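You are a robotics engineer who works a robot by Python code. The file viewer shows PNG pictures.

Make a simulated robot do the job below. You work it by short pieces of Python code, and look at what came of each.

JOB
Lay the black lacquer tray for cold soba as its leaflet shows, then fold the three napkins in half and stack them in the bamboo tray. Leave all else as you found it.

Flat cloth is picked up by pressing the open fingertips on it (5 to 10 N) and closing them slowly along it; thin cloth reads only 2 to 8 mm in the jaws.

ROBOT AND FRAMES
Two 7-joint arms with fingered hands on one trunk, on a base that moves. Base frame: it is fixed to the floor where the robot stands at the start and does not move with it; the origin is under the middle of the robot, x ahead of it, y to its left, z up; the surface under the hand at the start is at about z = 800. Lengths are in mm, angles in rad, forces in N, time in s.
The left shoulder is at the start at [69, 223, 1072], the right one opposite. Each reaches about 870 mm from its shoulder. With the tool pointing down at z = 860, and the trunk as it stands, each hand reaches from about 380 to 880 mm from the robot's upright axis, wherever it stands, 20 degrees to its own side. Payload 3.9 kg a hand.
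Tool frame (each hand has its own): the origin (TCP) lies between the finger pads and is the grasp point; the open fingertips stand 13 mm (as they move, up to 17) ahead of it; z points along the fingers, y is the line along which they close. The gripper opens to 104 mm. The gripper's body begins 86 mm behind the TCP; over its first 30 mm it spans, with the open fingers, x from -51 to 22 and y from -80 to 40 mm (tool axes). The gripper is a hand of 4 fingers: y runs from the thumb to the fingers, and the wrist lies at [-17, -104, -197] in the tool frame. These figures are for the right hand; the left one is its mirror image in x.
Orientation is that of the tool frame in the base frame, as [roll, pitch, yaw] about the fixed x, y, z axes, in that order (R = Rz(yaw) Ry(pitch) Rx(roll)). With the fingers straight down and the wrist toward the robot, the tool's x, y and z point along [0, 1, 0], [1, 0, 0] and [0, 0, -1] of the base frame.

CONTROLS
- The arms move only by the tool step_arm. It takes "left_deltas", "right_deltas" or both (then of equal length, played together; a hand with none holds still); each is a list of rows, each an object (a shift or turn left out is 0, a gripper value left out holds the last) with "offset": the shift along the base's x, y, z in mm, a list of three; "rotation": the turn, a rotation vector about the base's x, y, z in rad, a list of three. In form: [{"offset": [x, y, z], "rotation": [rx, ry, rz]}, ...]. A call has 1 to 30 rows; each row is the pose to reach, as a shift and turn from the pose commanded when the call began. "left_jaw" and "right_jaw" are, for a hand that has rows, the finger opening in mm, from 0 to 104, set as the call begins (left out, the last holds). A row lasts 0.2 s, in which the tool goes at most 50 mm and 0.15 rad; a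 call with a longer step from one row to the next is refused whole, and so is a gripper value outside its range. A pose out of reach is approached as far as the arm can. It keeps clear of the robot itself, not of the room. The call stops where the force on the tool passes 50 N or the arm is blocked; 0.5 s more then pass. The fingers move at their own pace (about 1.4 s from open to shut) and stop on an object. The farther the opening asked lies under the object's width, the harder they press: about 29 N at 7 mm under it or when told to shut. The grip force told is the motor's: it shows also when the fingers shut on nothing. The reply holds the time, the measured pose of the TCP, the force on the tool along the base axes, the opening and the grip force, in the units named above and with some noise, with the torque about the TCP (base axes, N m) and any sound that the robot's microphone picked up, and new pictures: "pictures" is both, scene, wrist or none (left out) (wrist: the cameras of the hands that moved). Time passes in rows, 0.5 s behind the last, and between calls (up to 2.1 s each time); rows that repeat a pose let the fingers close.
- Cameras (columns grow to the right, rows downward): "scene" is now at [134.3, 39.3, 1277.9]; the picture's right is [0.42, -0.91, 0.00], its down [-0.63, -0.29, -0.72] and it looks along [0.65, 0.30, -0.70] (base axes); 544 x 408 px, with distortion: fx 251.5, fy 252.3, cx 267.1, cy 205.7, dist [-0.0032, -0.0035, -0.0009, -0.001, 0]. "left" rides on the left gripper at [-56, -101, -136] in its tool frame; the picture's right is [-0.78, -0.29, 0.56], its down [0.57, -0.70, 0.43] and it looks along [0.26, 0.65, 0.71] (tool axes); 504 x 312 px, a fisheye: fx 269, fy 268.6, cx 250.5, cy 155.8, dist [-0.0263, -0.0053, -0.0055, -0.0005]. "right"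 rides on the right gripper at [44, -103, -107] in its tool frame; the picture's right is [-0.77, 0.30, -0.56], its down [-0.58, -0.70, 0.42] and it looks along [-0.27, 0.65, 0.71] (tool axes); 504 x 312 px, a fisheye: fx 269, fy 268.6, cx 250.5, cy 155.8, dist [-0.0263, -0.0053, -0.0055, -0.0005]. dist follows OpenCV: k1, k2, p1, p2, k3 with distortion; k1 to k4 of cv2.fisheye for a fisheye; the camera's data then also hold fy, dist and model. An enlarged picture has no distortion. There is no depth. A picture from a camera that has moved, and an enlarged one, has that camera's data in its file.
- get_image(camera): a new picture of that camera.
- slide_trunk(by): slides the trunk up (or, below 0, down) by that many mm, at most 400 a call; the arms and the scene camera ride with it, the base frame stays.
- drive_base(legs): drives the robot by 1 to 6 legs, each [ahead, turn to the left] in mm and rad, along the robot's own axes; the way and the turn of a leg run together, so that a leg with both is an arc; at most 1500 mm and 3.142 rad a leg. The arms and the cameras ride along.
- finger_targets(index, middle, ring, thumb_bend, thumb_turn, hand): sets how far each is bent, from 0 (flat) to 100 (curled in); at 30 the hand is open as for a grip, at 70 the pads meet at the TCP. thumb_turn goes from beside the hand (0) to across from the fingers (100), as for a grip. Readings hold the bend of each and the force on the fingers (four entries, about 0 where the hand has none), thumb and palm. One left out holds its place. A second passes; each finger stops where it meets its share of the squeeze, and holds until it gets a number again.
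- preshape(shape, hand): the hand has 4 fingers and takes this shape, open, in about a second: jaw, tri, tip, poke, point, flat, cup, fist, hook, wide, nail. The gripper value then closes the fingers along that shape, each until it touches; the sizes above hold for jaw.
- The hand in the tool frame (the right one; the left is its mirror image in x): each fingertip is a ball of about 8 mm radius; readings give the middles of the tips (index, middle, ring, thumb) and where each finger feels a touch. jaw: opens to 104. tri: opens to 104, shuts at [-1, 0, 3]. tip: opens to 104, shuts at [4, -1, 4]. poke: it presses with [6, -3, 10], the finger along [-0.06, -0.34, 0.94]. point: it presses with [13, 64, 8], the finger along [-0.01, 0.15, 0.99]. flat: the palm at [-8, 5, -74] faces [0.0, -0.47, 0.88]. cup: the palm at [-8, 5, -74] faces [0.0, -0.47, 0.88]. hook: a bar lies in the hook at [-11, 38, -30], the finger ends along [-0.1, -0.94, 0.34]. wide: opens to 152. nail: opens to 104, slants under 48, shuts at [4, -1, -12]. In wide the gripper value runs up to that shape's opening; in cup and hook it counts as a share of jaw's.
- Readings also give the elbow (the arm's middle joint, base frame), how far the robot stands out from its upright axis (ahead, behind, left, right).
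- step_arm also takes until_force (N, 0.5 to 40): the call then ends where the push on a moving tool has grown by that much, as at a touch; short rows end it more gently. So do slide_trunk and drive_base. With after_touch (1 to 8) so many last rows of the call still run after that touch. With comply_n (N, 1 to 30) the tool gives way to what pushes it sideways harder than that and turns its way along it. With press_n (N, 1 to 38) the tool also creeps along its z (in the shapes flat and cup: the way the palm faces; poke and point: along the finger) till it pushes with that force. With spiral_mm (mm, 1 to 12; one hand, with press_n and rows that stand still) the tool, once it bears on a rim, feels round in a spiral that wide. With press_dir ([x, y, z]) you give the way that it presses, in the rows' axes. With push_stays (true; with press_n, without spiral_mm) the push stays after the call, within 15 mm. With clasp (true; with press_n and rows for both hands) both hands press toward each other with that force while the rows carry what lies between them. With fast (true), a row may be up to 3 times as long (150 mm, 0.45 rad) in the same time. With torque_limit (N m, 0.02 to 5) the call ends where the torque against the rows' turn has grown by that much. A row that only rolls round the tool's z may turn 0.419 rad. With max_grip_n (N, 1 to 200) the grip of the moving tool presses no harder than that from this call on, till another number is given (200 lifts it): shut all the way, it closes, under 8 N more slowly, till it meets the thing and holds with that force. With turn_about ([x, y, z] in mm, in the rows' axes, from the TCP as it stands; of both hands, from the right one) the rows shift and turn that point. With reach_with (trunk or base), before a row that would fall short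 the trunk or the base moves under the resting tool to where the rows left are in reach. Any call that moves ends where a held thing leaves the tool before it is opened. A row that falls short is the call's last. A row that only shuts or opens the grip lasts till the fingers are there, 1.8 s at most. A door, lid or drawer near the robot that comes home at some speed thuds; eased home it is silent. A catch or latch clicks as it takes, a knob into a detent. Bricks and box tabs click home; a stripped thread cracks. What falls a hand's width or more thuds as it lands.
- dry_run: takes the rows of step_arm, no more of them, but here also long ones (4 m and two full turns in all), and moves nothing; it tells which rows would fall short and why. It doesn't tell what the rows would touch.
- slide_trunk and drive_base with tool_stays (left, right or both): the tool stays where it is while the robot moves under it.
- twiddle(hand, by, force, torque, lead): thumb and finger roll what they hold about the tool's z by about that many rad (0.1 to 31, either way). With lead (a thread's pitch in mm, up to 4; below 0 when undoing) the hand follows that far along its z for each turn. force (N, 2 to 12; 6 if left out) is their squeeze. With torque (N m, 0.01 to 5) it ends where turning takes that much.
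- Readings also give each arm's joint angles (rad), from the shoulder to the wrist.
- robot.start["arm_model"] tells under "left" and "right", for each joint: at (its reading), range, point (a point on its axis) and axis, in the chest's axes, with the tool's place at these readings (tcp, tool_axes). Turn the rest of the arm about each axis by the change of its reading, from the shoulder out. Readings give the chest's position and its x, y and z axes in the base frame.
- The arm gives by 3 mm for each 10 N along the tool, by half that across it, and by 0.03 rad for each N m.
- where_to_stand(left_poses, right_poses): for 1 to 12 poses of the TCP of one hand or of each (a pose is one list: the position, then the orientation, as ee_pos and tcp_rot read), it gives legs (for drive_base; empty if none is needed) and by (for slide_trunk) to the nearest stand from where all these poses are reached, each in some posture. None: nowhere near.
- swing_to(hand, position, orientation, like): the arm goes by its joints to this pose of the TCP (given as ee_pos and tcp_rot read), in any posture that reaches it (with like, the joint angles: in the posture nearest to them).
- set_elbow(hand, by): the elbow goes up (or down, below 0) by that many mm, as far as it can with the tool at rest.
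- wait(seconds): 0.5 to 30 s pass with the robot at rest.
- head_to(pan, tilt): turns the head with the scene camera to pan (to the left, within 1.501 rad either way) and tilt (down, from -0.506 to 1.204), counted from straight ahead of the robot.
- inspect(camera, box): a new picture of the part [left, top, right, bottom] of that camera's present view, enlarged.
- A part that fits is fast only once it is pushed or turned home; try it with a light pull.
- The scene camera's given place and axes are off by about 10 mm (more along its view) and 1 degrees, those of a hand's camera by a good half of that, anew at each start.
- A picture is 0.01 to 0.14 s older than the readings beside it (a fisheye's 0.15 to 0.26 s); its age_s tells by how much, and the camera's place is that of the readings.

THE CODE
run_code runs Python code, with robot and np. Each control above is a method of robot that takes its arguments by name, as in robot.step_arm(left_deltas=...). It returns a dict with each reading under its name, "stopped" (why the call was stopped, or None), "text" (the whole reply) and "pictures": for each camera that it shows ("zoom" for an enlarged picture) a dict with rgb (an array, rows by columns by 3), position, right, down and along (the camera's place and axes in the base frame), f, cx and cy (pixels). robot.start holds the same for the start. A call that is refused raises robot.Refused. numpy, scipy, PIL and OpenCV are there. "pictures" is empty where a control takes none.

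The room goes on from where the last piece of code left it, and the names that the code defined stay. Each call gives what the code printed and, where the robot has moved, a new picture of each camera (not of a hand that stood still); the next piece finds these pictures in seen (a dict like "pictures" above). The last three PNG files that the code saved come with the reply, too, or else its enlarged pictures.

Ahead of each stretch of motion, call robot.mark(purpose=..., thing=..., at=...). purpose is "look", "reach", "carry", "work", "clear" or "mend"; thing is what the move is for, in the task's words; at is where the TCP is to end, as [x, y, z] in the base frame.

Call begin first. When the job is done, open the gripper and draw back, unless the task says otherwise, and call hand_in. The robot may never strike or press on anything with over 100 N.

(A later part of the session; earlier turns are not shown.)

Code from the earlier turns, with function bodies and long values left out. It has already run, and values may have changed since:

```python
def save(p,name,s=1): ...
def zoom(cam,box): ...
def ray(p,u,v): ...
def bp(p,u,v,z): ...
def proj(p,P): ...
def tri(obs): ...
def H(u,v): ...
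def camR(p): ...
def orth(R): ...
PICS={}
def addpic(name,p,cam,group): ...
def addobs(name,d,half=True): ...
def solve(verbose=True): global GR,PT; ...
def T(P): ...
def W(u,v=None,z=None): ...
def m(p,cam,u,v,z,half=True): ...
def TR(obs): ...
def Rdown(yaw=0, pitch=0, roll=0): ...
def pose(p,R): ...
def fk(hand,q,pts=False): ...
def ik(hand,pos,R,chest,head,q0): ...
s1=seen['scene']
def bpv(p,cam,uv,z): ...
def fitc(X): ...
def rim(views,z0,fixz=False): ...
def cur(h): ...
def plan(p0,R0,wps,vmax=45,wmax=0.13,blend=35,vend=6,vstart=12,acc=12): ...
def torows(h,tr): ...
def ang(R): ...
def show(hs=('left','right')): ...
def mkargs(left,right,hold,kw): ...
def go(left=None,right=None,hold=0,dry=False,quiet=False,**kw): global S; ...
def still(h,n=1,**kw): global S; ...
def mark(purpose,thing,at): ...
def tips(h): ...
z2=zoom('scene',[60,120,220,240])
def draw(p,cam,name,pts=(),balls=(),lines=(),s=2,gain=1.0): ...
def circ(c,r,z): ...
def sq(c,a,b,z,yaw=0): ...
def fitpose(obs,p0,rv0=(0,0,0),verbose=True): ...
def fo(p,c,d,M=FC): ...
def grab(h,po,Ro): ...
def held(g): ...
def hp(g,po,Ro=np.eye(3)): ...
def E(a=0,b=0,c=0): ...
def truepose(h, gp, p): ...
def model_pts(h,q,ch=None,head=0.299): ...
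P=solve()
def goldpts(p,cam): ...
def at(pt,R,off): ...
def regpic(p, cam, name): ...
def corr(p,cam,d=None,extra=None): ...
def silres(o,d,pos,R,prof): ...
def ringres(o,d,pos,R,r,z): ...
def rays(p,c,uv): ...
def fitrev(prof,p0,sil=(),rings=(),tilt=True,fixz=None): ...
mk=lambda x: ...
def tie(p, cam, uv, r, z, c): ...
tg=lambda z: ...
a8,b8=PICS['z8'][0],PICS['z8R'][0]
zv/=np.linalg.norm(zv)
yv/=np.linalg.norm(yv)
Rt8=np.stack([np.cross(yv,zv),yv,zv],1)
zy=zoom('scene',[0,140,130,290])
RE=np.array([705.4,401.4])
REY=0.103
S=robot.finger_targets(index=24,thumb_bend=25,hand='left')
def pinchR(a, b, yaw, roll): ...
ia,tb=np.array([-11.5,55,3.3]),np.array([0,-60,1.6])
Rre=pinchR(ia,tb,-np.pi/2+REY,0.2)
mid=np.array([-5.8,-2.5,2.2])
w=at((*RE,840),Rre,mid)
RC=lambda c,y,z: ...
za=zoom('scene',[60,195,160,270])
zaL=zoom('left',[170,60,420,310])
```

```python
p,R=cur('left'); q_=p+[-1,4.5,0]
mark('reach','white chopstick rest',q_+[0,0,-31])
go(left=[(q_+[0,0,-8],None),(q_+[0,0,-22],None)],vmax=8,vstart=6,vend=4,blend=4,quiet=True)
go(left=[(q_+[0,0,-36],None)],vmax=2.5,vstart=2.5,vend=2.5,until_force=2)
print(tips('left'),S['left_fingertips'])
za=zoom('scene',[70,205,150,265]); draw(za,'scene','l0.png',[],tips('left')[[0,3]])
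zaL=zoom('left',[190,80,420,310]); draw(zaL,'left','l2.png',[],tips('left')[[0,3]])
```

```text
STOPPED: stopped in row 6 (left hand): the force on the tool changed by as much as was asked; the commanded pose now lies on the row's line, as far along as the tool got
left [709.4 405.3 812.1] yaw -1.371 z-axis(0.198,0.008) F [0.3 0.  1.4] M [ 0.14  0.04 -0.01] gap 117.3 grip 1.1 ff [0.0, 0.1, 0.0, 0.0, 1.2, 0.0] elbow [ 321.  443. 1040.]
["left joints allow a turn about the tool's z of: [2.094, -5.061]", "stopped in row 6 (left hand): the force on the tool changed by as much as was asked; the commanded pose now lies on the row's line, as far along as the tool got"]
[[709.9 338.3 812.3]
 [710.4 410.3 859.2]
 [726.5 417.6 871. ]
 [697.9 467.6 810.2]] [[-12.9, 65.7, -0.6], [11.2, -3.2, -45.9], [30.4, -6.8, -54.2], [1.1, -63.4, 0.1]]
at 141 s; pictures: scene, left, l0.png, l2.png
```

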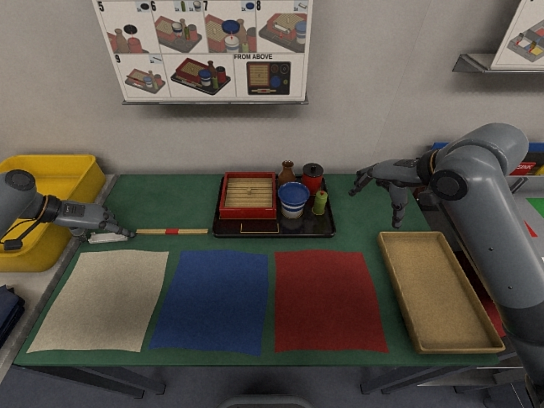

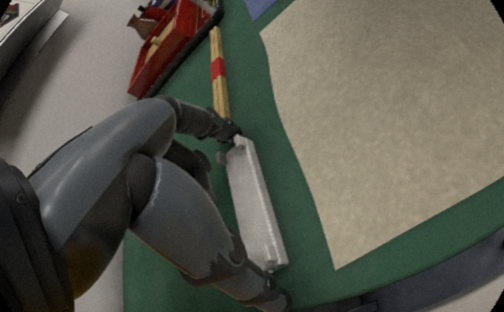

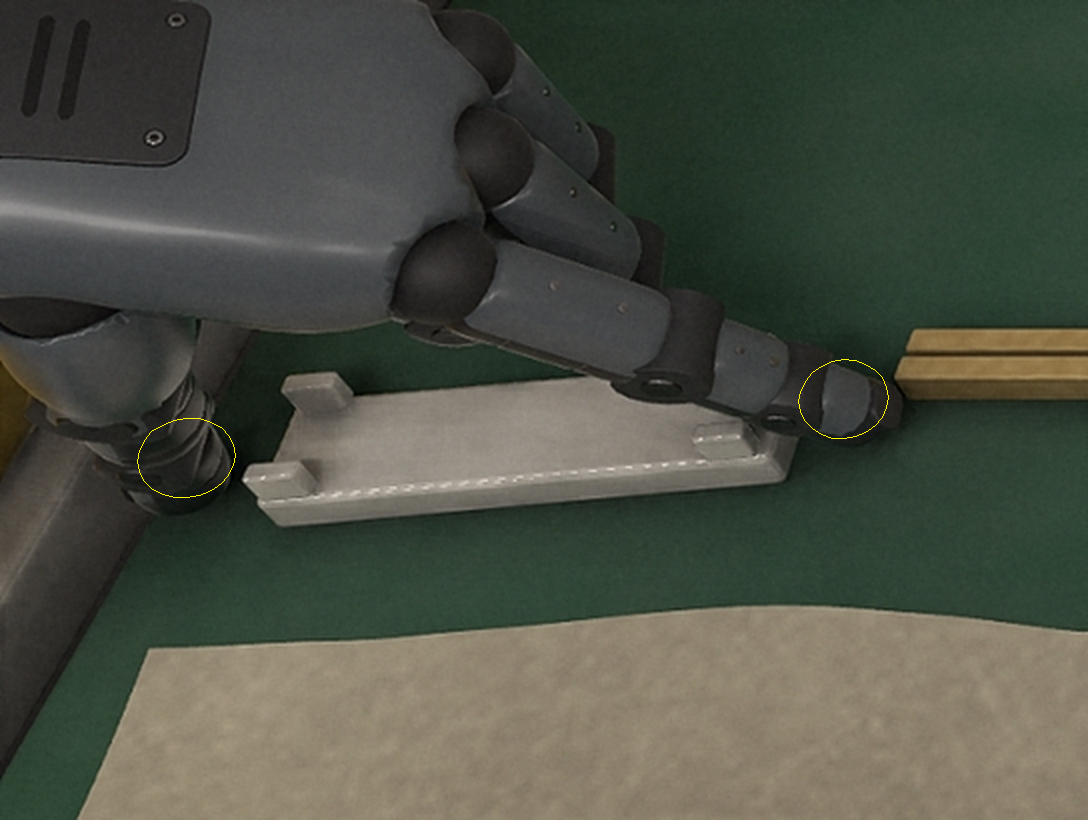

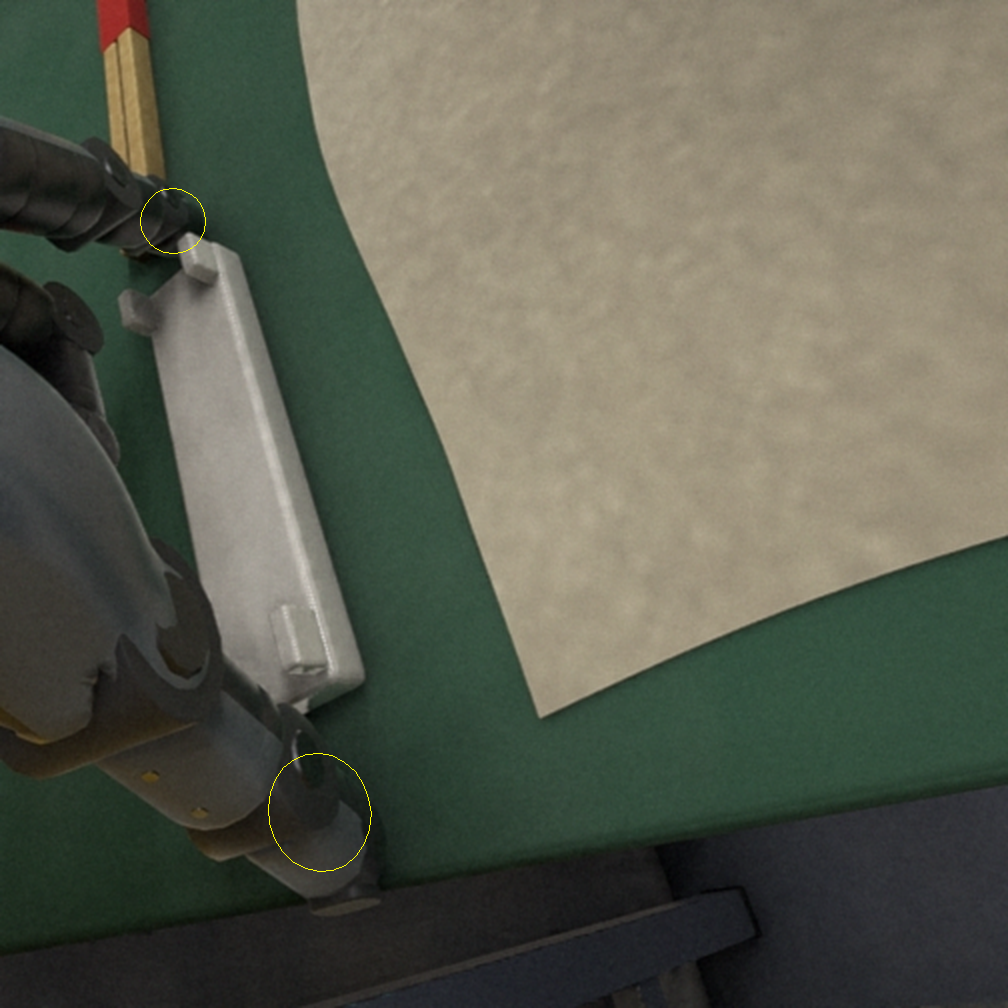

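```python
p,R=cur('left')
go(left=[(p+[0.5,-2.5,1.2],None)],quiet=True)
S=robot.finger_targets(index=50,thumb_bend=50,hand='left'); show(['left'])
print(tips('left'),S['left_fingertips'],S['left_bend'])
za=zoom('scene',[70,205,150,265]); draw(za,'scene','l0.png',[],tips('left')[[0,3]])
zaL=zoom('left',[190,80,420,310]); draw(zaL,'left','l2.png')
```

```text
left [709.5 402.8 814.2] yaw -1.371 z-axis(0.198,0.008) F [-0.2  0.7  2.3] M [0.14 0.03 0.03] gap 99.4 grip 4.2 ff [3.2, 0.0, 0.0, 0.1, 4.6, 0.1] elbow [ 321.  445. 1040.]
[[710.4 344.5 810.2]
 [710.6 407.8 861.3]
 [726.6 415.1 873.1]
 [698.5 458.  810.5]] [[-11.7, 57.2, 3.6], [11.2, -3.2, -45.9], [30.4, -6.8, -54.2], [-0.3, -56.4, 1.9]] [33.0, 93.0, 95.0, 36.0, 98.0]
at 143 s; pictures: scene, left, l0.png, l2.png
```

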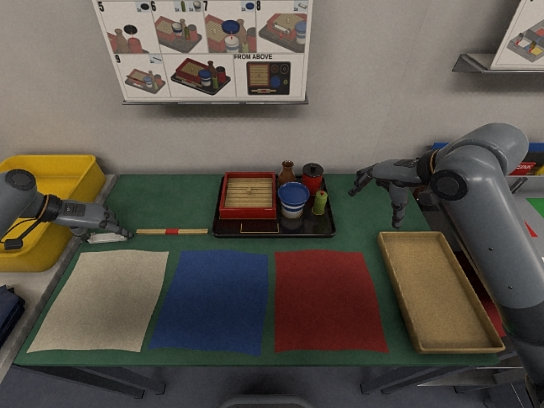

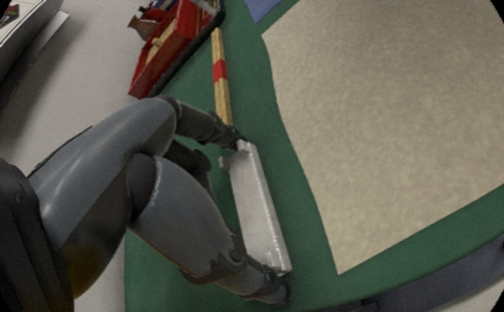

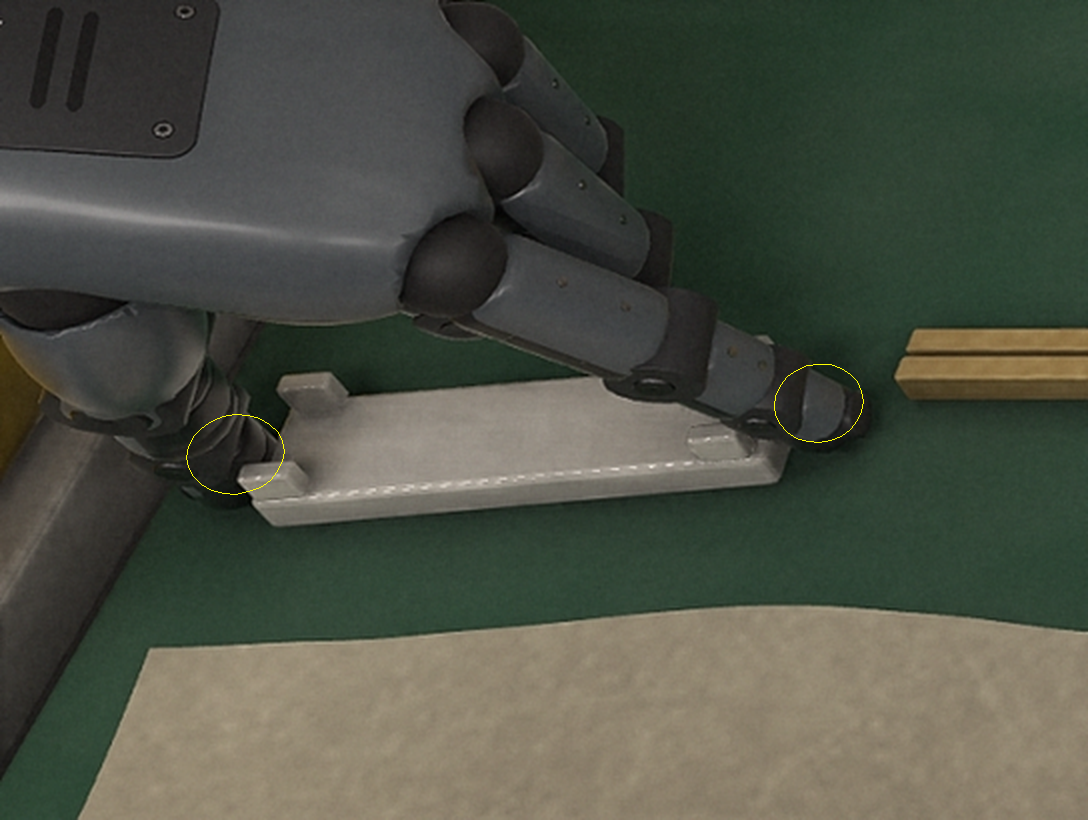

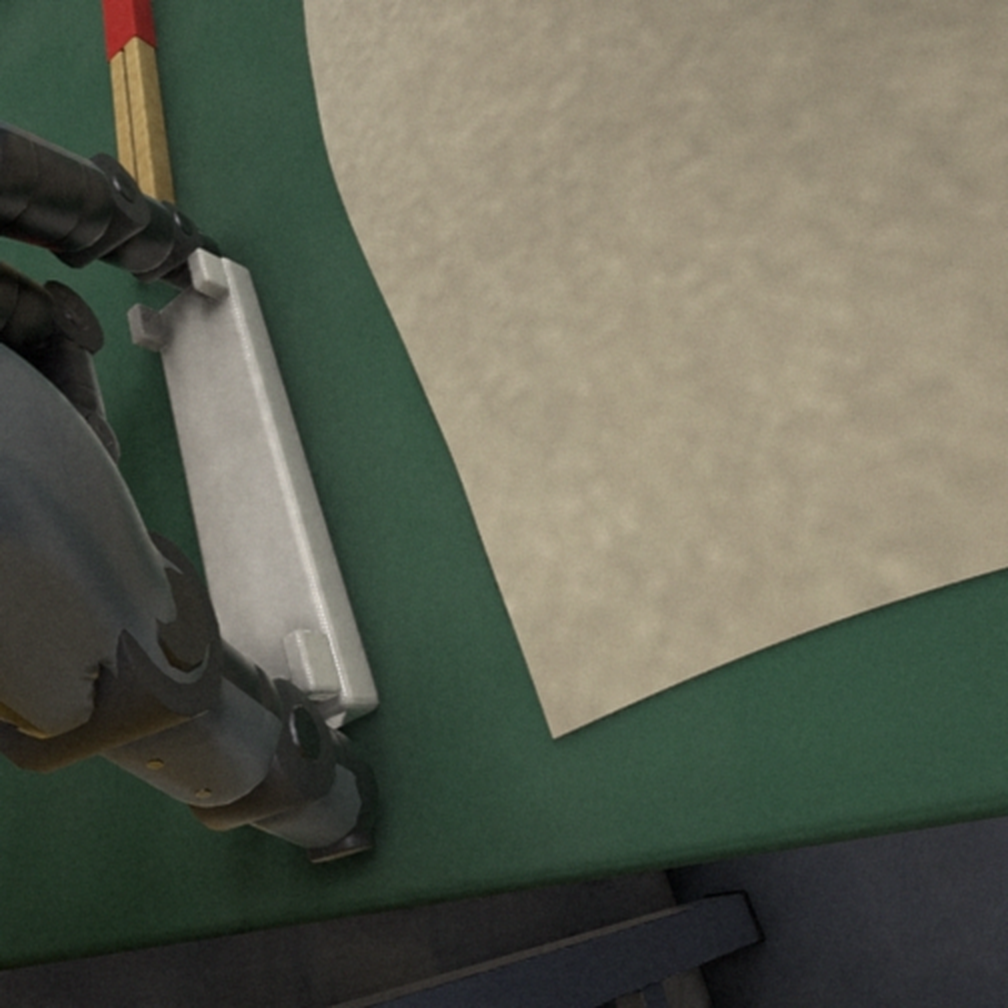

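```python
p,R=cur('left'); gr=grab('left',np.array([705.6,402.2,800.2]),E(0,0,REY))
mark('carry','white chopstick rest',p+[0,-3,25])
go(left=[(p+[0,-3,25],None)],vmax=8,vstart=4,vend=6)
print(tips('left'),S['left_fingertips'],S['left_bend'])
za=zoom('scene',[70,195,150,255]); draw(za,'scene','l0.png')
zaL=zoom('left',[190,80,420,310]); draw(zaL,'left','l2.png')
```

```text
left [709.7 400.  838. ] yaw -1.372 z-axis(0.199,0.005) F [-0.2  0.2 -1.1] M [-0.05 -0.02  0.01] gap 98.7 grip 3.8 ff [3.8, 0.1, 0.0, 0.0, 3.9, 0.2] elbow [ 319.  448. 1048.]
["left joints allow a turn about the tool's z of: [2.094, -5.061]"]
[[710.5 341.6 834.2]
 [710.7 405.1 885.1]
 [726.8 412.4 896.8]
 [698.7 455.2 834.1]] [[-11.7, 57.2, 3.6], [11.2, -3.2, -45.9], [30.4, -6.8, -54.2], [-0.3, -56.4, 1.9]] [33.0, 93.0, 95.0, 36.0, 98.0]
at 144 s; pictures: scene, left, l0.png, l2.png
```

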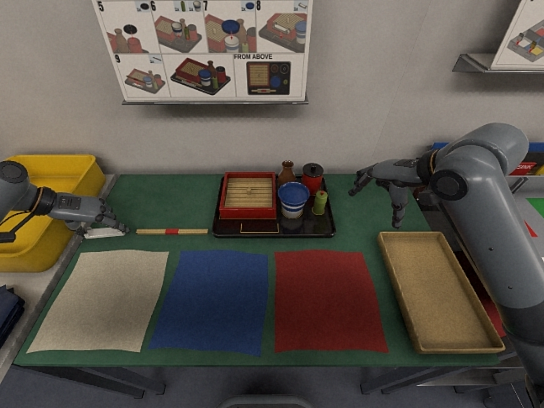

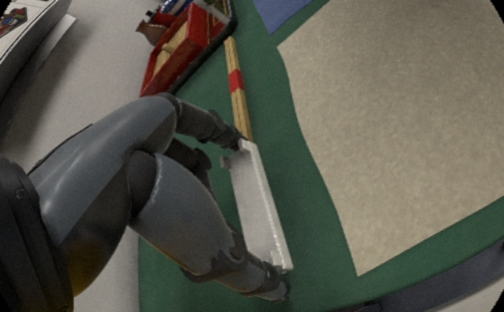

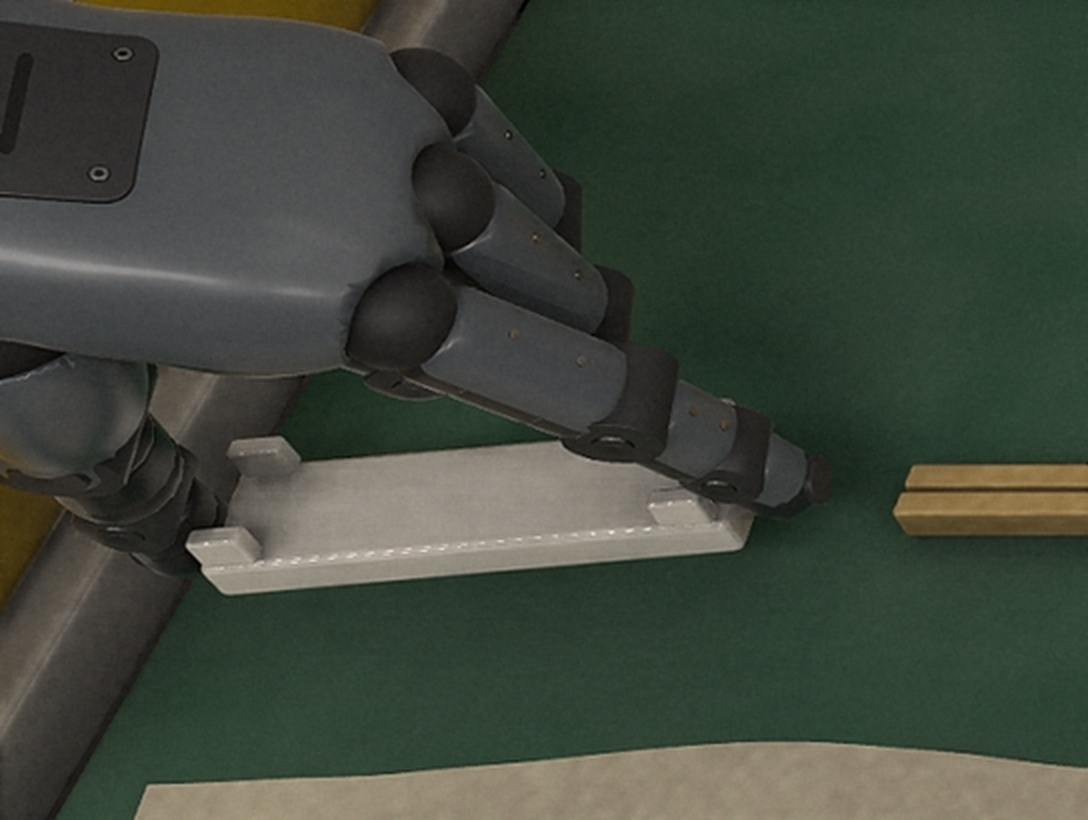

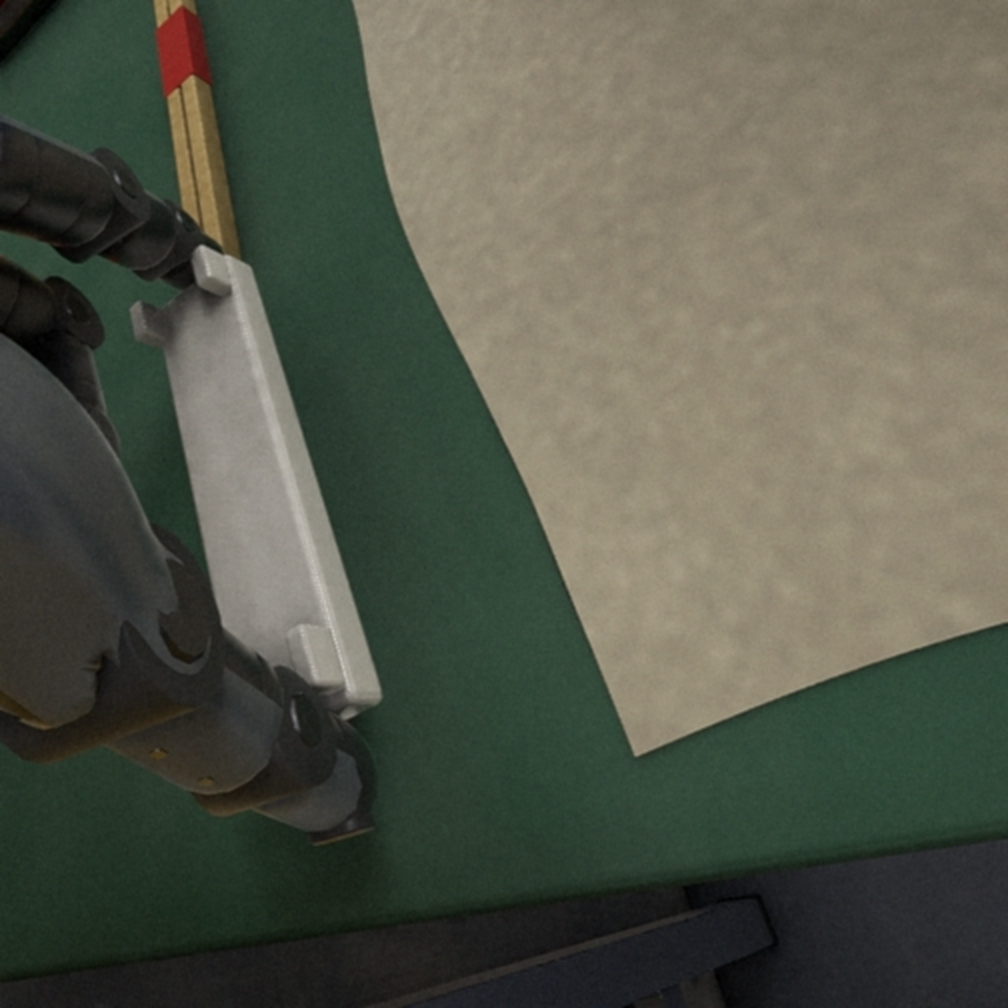

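```python
RM=np.mean([T(P[k]) for k in ('rBL','rBR','rFL','rFR')],0); print(RM)
gr=grab('left',np.array([705.8,399.4,824]),E(0,0,REY))
wp=[hp(gr,(712,300,836),E(0,0,0.05)),hp(gr,(732,10,836),E(0,0,-0.004)),hp(gr,(RM[0],RM[1],826),E(0,0,-0.004)),hp(gr,(RM[0],RM[1],815),E(0,0,-0.004))]
mark('carry','white chopstick rest',wp[-1][0])
go(left=wp,vmax=30,blend=20,vend=4,vstart=5,acc=6)
zb=zoom('scene',[220,190,300,250]); draw(zb,'scene','l0.png',lines=[RC(RM,-0.004,824)])
zbL=zoom('left',[170,80,400,310]); draw(zbL,'left','l2.png',lines=[RC(RM,-0.004,824),sq(RM,30.3,105.3,805.5,-0.004)])
zbR=zoom('right',[80,10,190,120]); draw(zbR,'right','l1.png',gain=1.4,lines=[RC(RM,-0.004,824),sq(RM,30.3,105.3,805.5,-0.004)])
```

```text
[735.327 -13.632 805.46 ]
left [739.2 -14.6 829. ] yaw -1.480 z-axis(0.198,-0.018) F [-0.   0.2 -0.6] M [-0.02 -0.    0.  ] gap 98.7 grip 3.7 ff [3.8, 0.1, 0.0, 0.0, 3.6, 0.0] elbow [434. 313. 983.]
["left joints allow a turn about the tool's z of: [2.793, -1.92]"]
at 148 s; pictures: scene, left, l0.png, l2.png, l1.png
```

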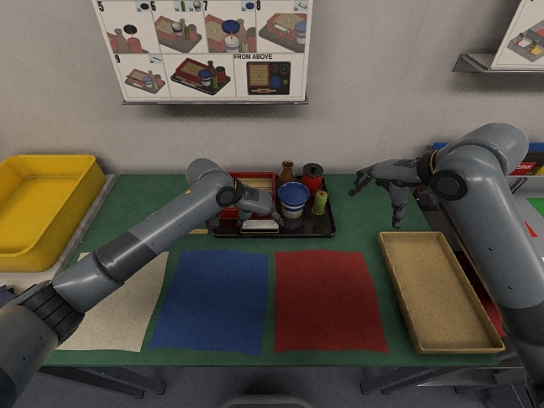

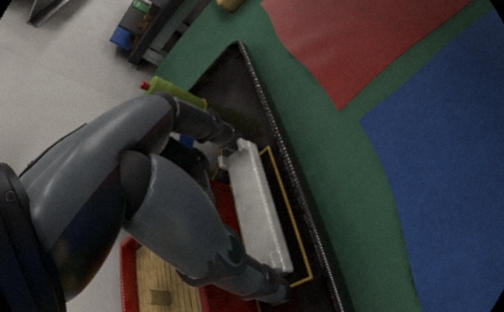

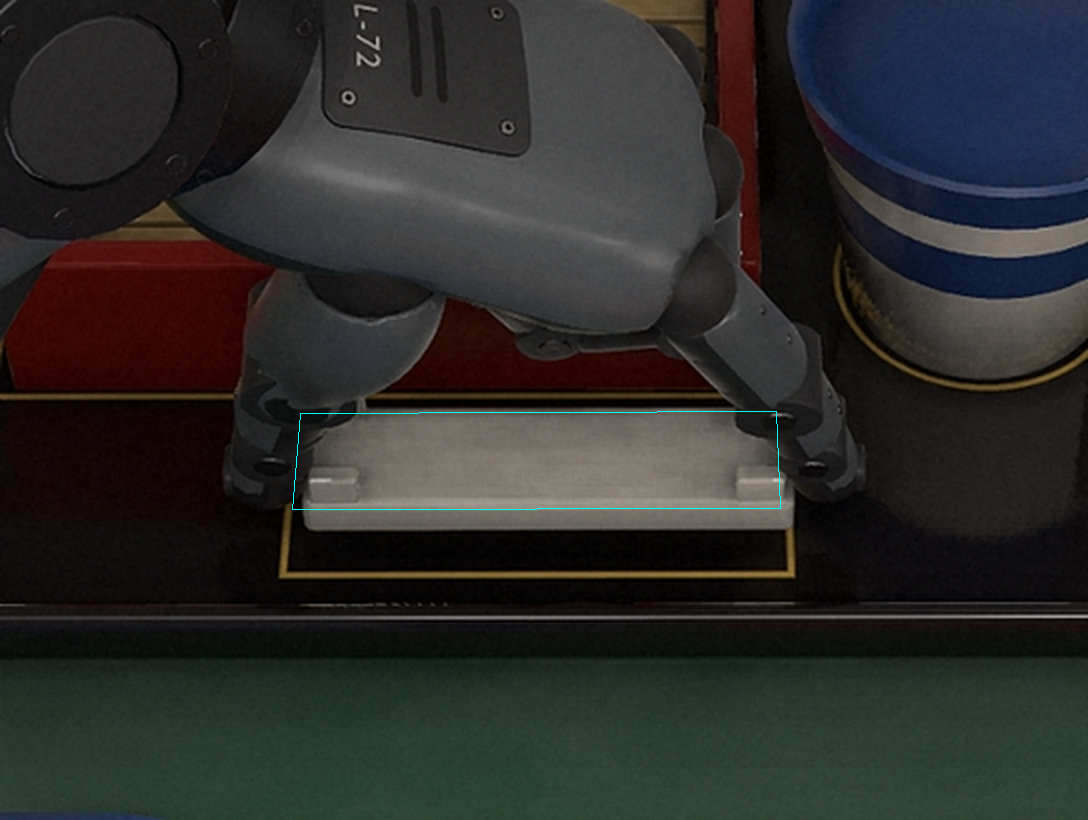

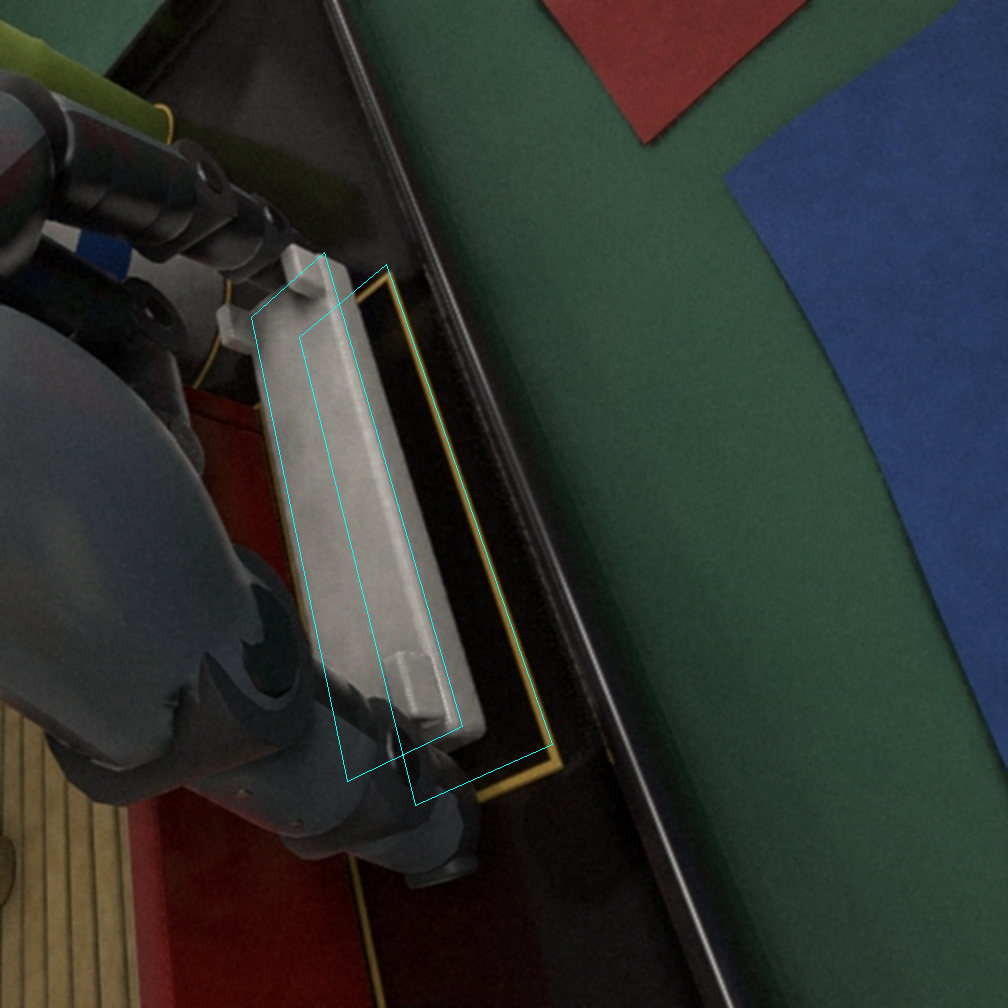

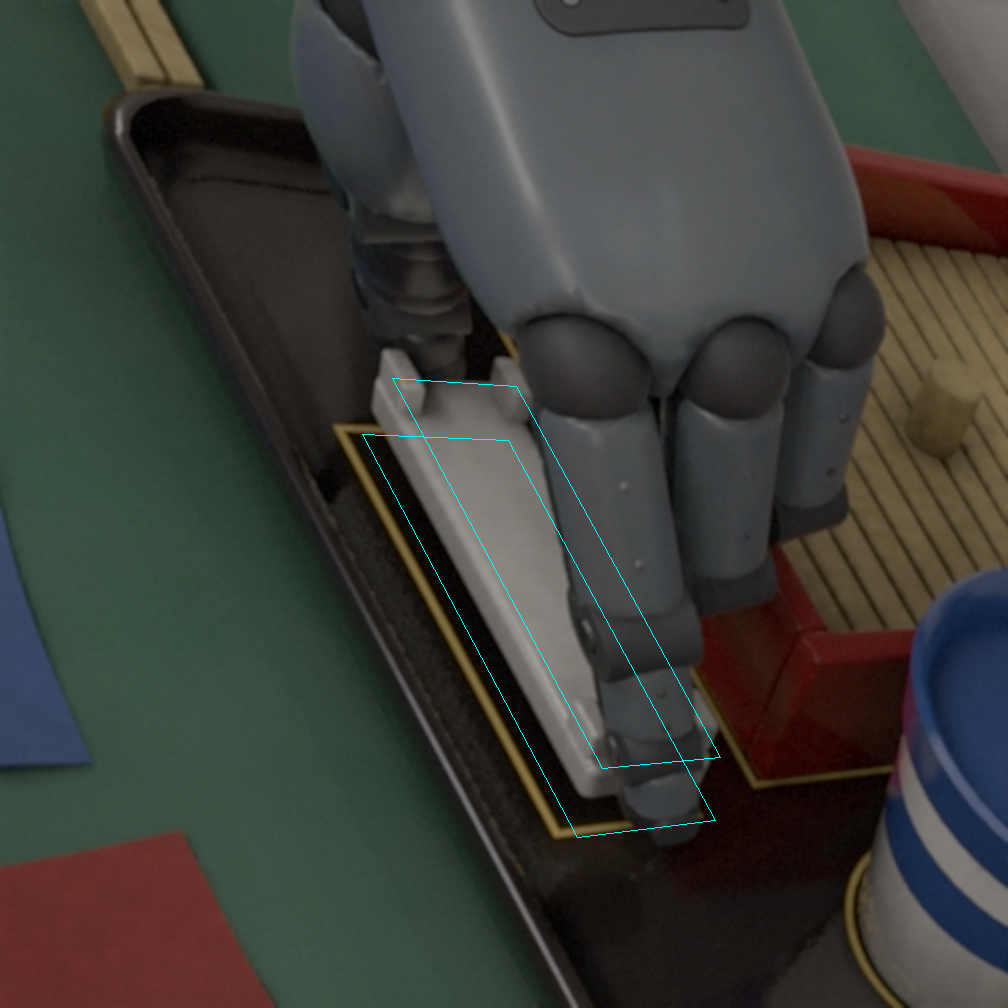

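```python
p,R=cur('left')
mark('carry','white chopstick rest',p+[-0.6,2.4,-10])
go(left=[(p+[-0.6,2.4,-3],None),(p+[-0.6,2.4,-16],None)],vmax=2.5,vstart=2.5,vend=2.5,blend=1,until_force=2)
zb=zoom('scene',[220,190,300,250]); draw(zb,'scene','l0.png',lines=[RC(RM,-0.004,814.5)])
zbL=zoom('left',[170,80,400,310]); draw(zbL,'left','l2.png')
```

```text
STOPPED: stopped in row 6 (left hand): the force on the tool changed by as much as was asked; the commanded pose now lies on the row's line, as far along as the tool got
left [739.4 -11.6 818.7] yaw -1.480 z-axis(0.198,-0.016) F [-0.2 -0.  -0.1] M [ 0.04 -0.03  0.01] gap 98.7 grip 4.0 ff [3.5, 0.0, 0.0, 0.0, 4.4, 0.1] elbow [431. 314. 981.]
["left joints allow a turn about the tool's z of: [2.793, -1.92]", "stopped in row 6 (left hand): the force on the tool changed by as much as was asked; the commanded pose now lies on the row's line, as far along as the tool got"]
at 150 s; pictures: scene, left, l0.png, l2.png
```

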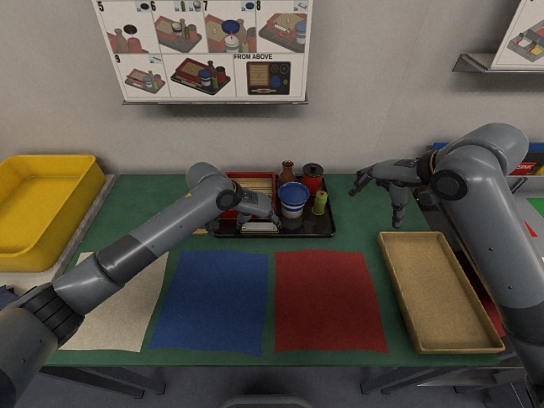

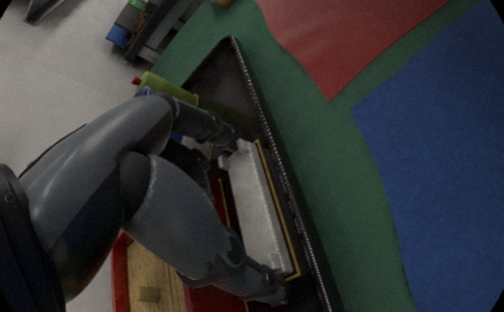

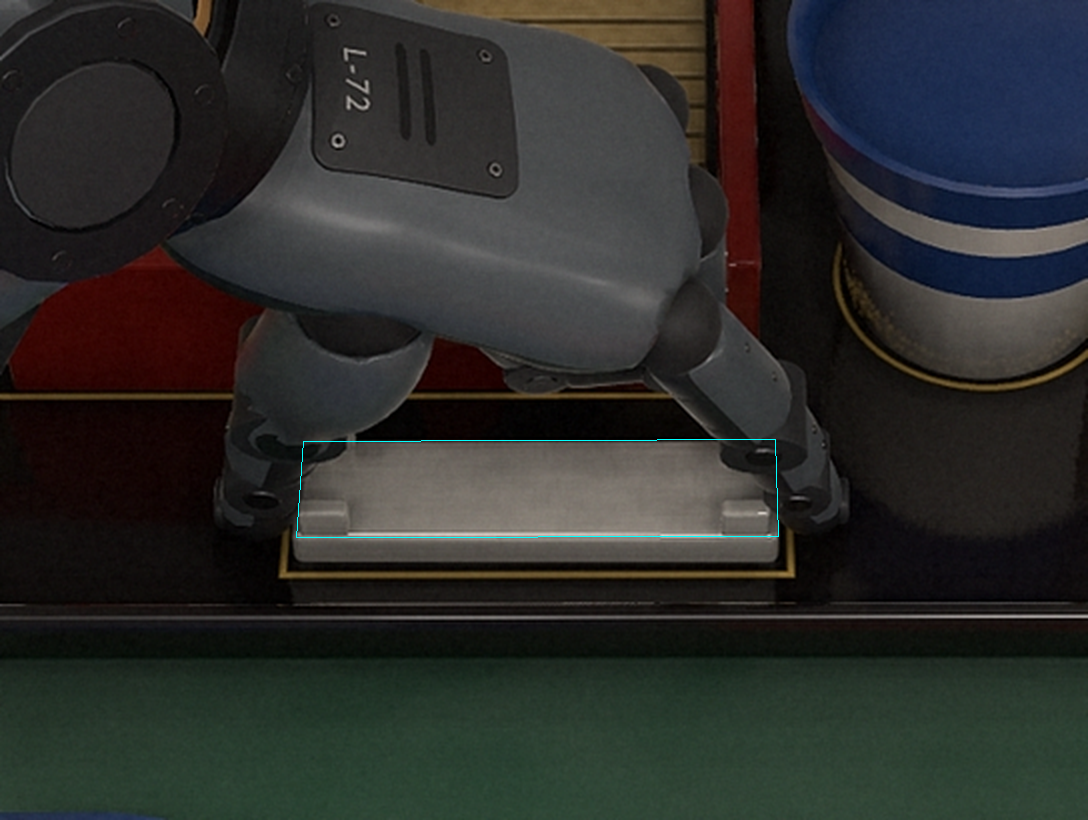

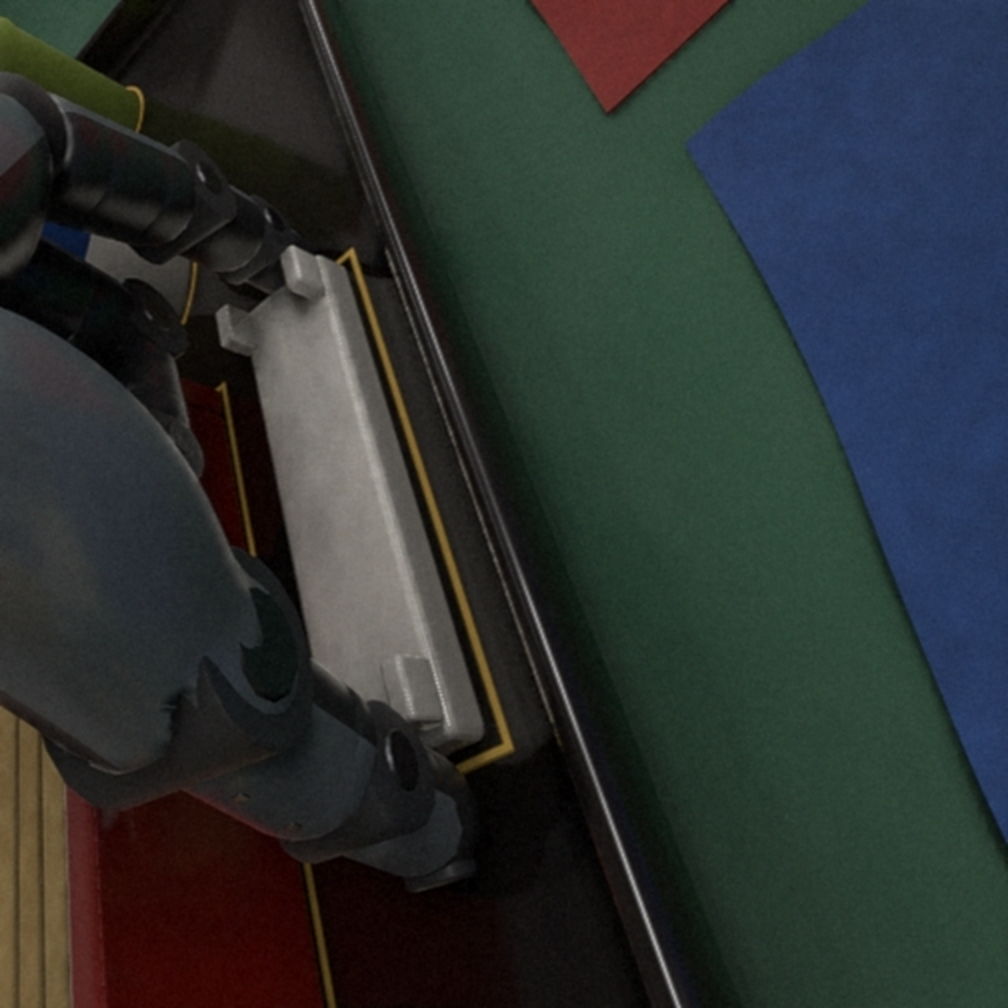

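```python
p,R=cur('left')
mark('clear','white chopstick rest',p+[0,0,45])
S=robot.finger_targets(index=24,thumb_bend=25,hand='left'); show(['left']); print(S['left_fingertips'])
CH=np.array([724.3,232.6]); Rch=Rdown(-0.004)
mark('reach','chopsticks',(724.3,233.5,850))
go(left=[(p+[-2,0,50],None),((722,200,885),Rdown(-0.2)),((724.3,233.5,852),Rch)],blend=22)
S=robot.preshape(shape='tri',hand='left')
print(tips('left'))
zb=zoom('scene',[220,190,300,250]); draw(zb,'scene','l0.png',lines=[RC(RM,-0.004,814.5)])
zbL=zoom('left',[150,70,400,310]); draw(zbL,'left','l2.png',[],tips('left')[[0,1,3]],[sq(CH,12.5,200,808.2,-0.004)])
```

```text
left [739.5 -11.6 818.6] yaw -1.479 z-axis(0.198,-0.018) F [-0.1 -0.3 -0.4] M [-0.01 -0.03  0.  ] gap 114.3 grip 0.0 ff [0.1, 0.0, 0.0, 0.1, 0.0, 0.1] elbow [431. 314. 981.]
[[-13.6, 63.6, 1.0], [11.2, -3.2, -45.9], [30.4, -6.8, -54.2], [1.2, -66.6, -0.9]]
left [723.9 233.6 851.8] yaw -0.005 z-axis(-0.004,0.002) F [-0.7  0.7  0.4] M [-0.09 -0.07 -0.05] gap 115.7 grip 0.0 ff [0.0, 0.0, 0.1, 0.1, 0.1, 0.0] elbow [308. 376. 954.]
["left joints allow a turn about the tool's z of: [3.84, -1.745]"]
[[783.1 221.6 849. ]
 [778.7 244.5 848. ]
 [717.3 263.9 906.4]
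 [663.2 234.2 850.7]]
at 155 s; pictures: scene, left, l0.png, l2.png
```

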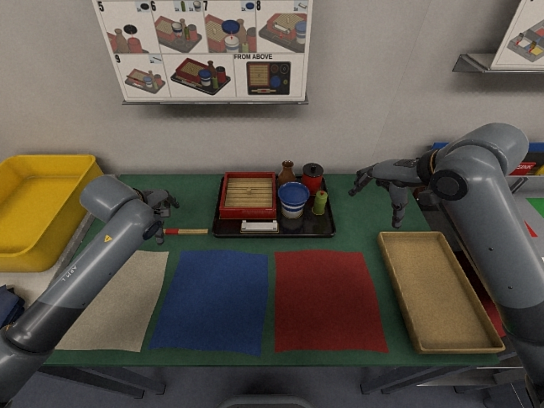

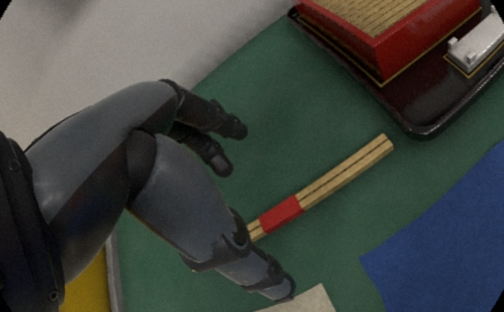

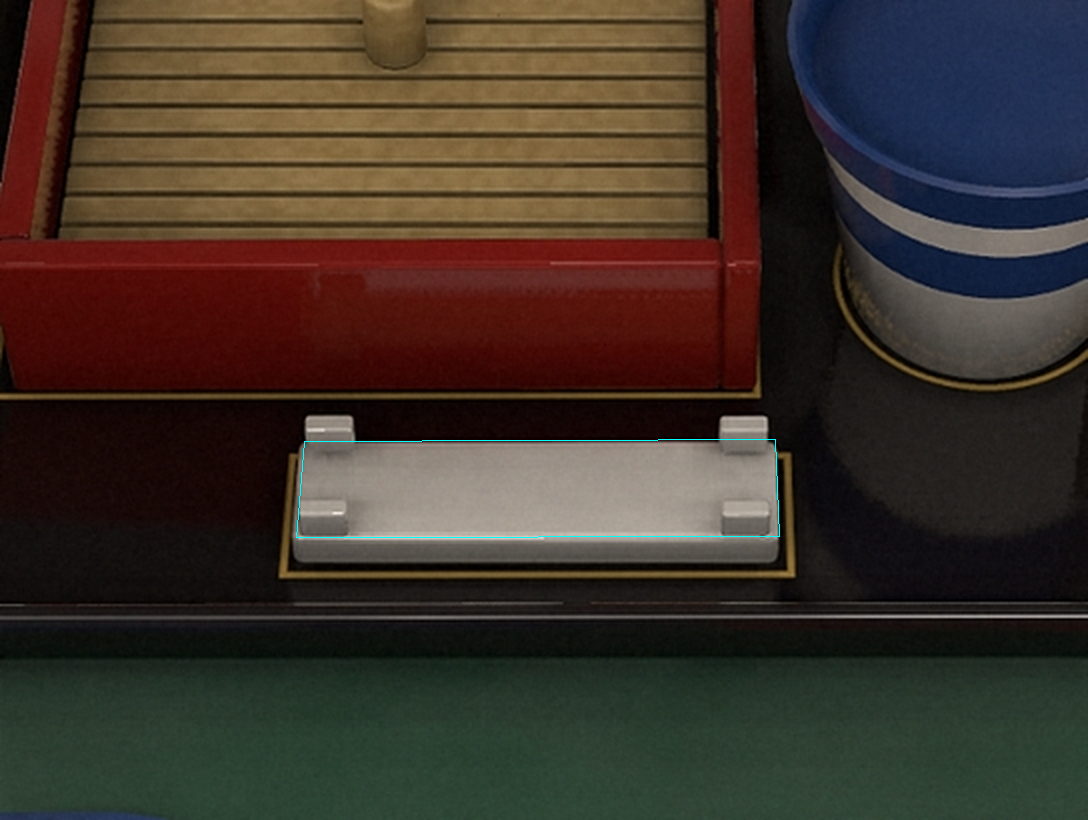

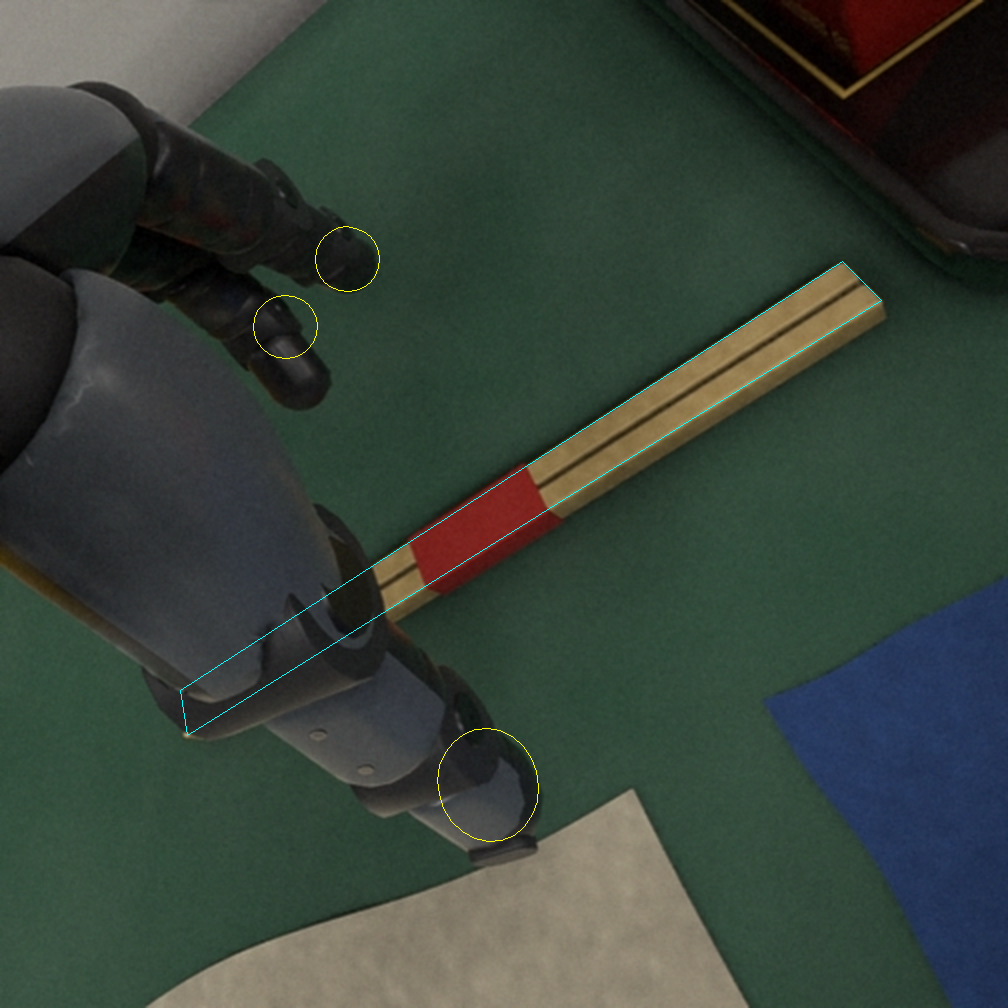

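```python
mark('reach','chopsticks',(724.6,233,813))
go(left=[((724.6,233,823),Rch)],left_jaw=30,vmax=5,vstart=5,vend=5,quiet=True)
go(left=[((724.6,233,808),Rch)],vmax=2.5,vstart=2.5,vend=2.5,until_force=2)
print(tips('left'),S['left_fingertips'])
zbL=zoom('left',[170,110,350,290]); draw(zbL,'left','l2.png')
```

```text
STOPPED: stopped in row 6 (left hand): the force on the tool changed by as much as was asked; the commanded pose now lies on the row's line, as far along as the tool got
left [724.6 232.8 815.8] yaw -0.005 z-axis(-0.002,0.000) F [0.2 0.3 0.2] M [ 0.   -0.03  0.02] gap 29.9 grip 0.1 ff [0.5, 0.1, 0.1, 0.0, 0.0, 0.0] elbow [299. 370. 947.]
["left joints allow a turn about the tool's z of: [3.84, -1.92]", "stopped in row 6 (left hand): the force on the tool changed by as much as was asked; the commanded pose now lies on the row's line, as far along as the tool got"]
[[747.7 224.  811.5]
 [746.2 243.6 811.2]
 [717.6 263.1 869.8]
 [700.1 233.1 813.9]] [[-8.7, 23.2, 4.3], [10.9, 21.6, 4.6], [30.3, -7.2, -54.0], [0.2, -24.5, 1.9]]
at 158 s; pictures: scene, left, l2.png
```

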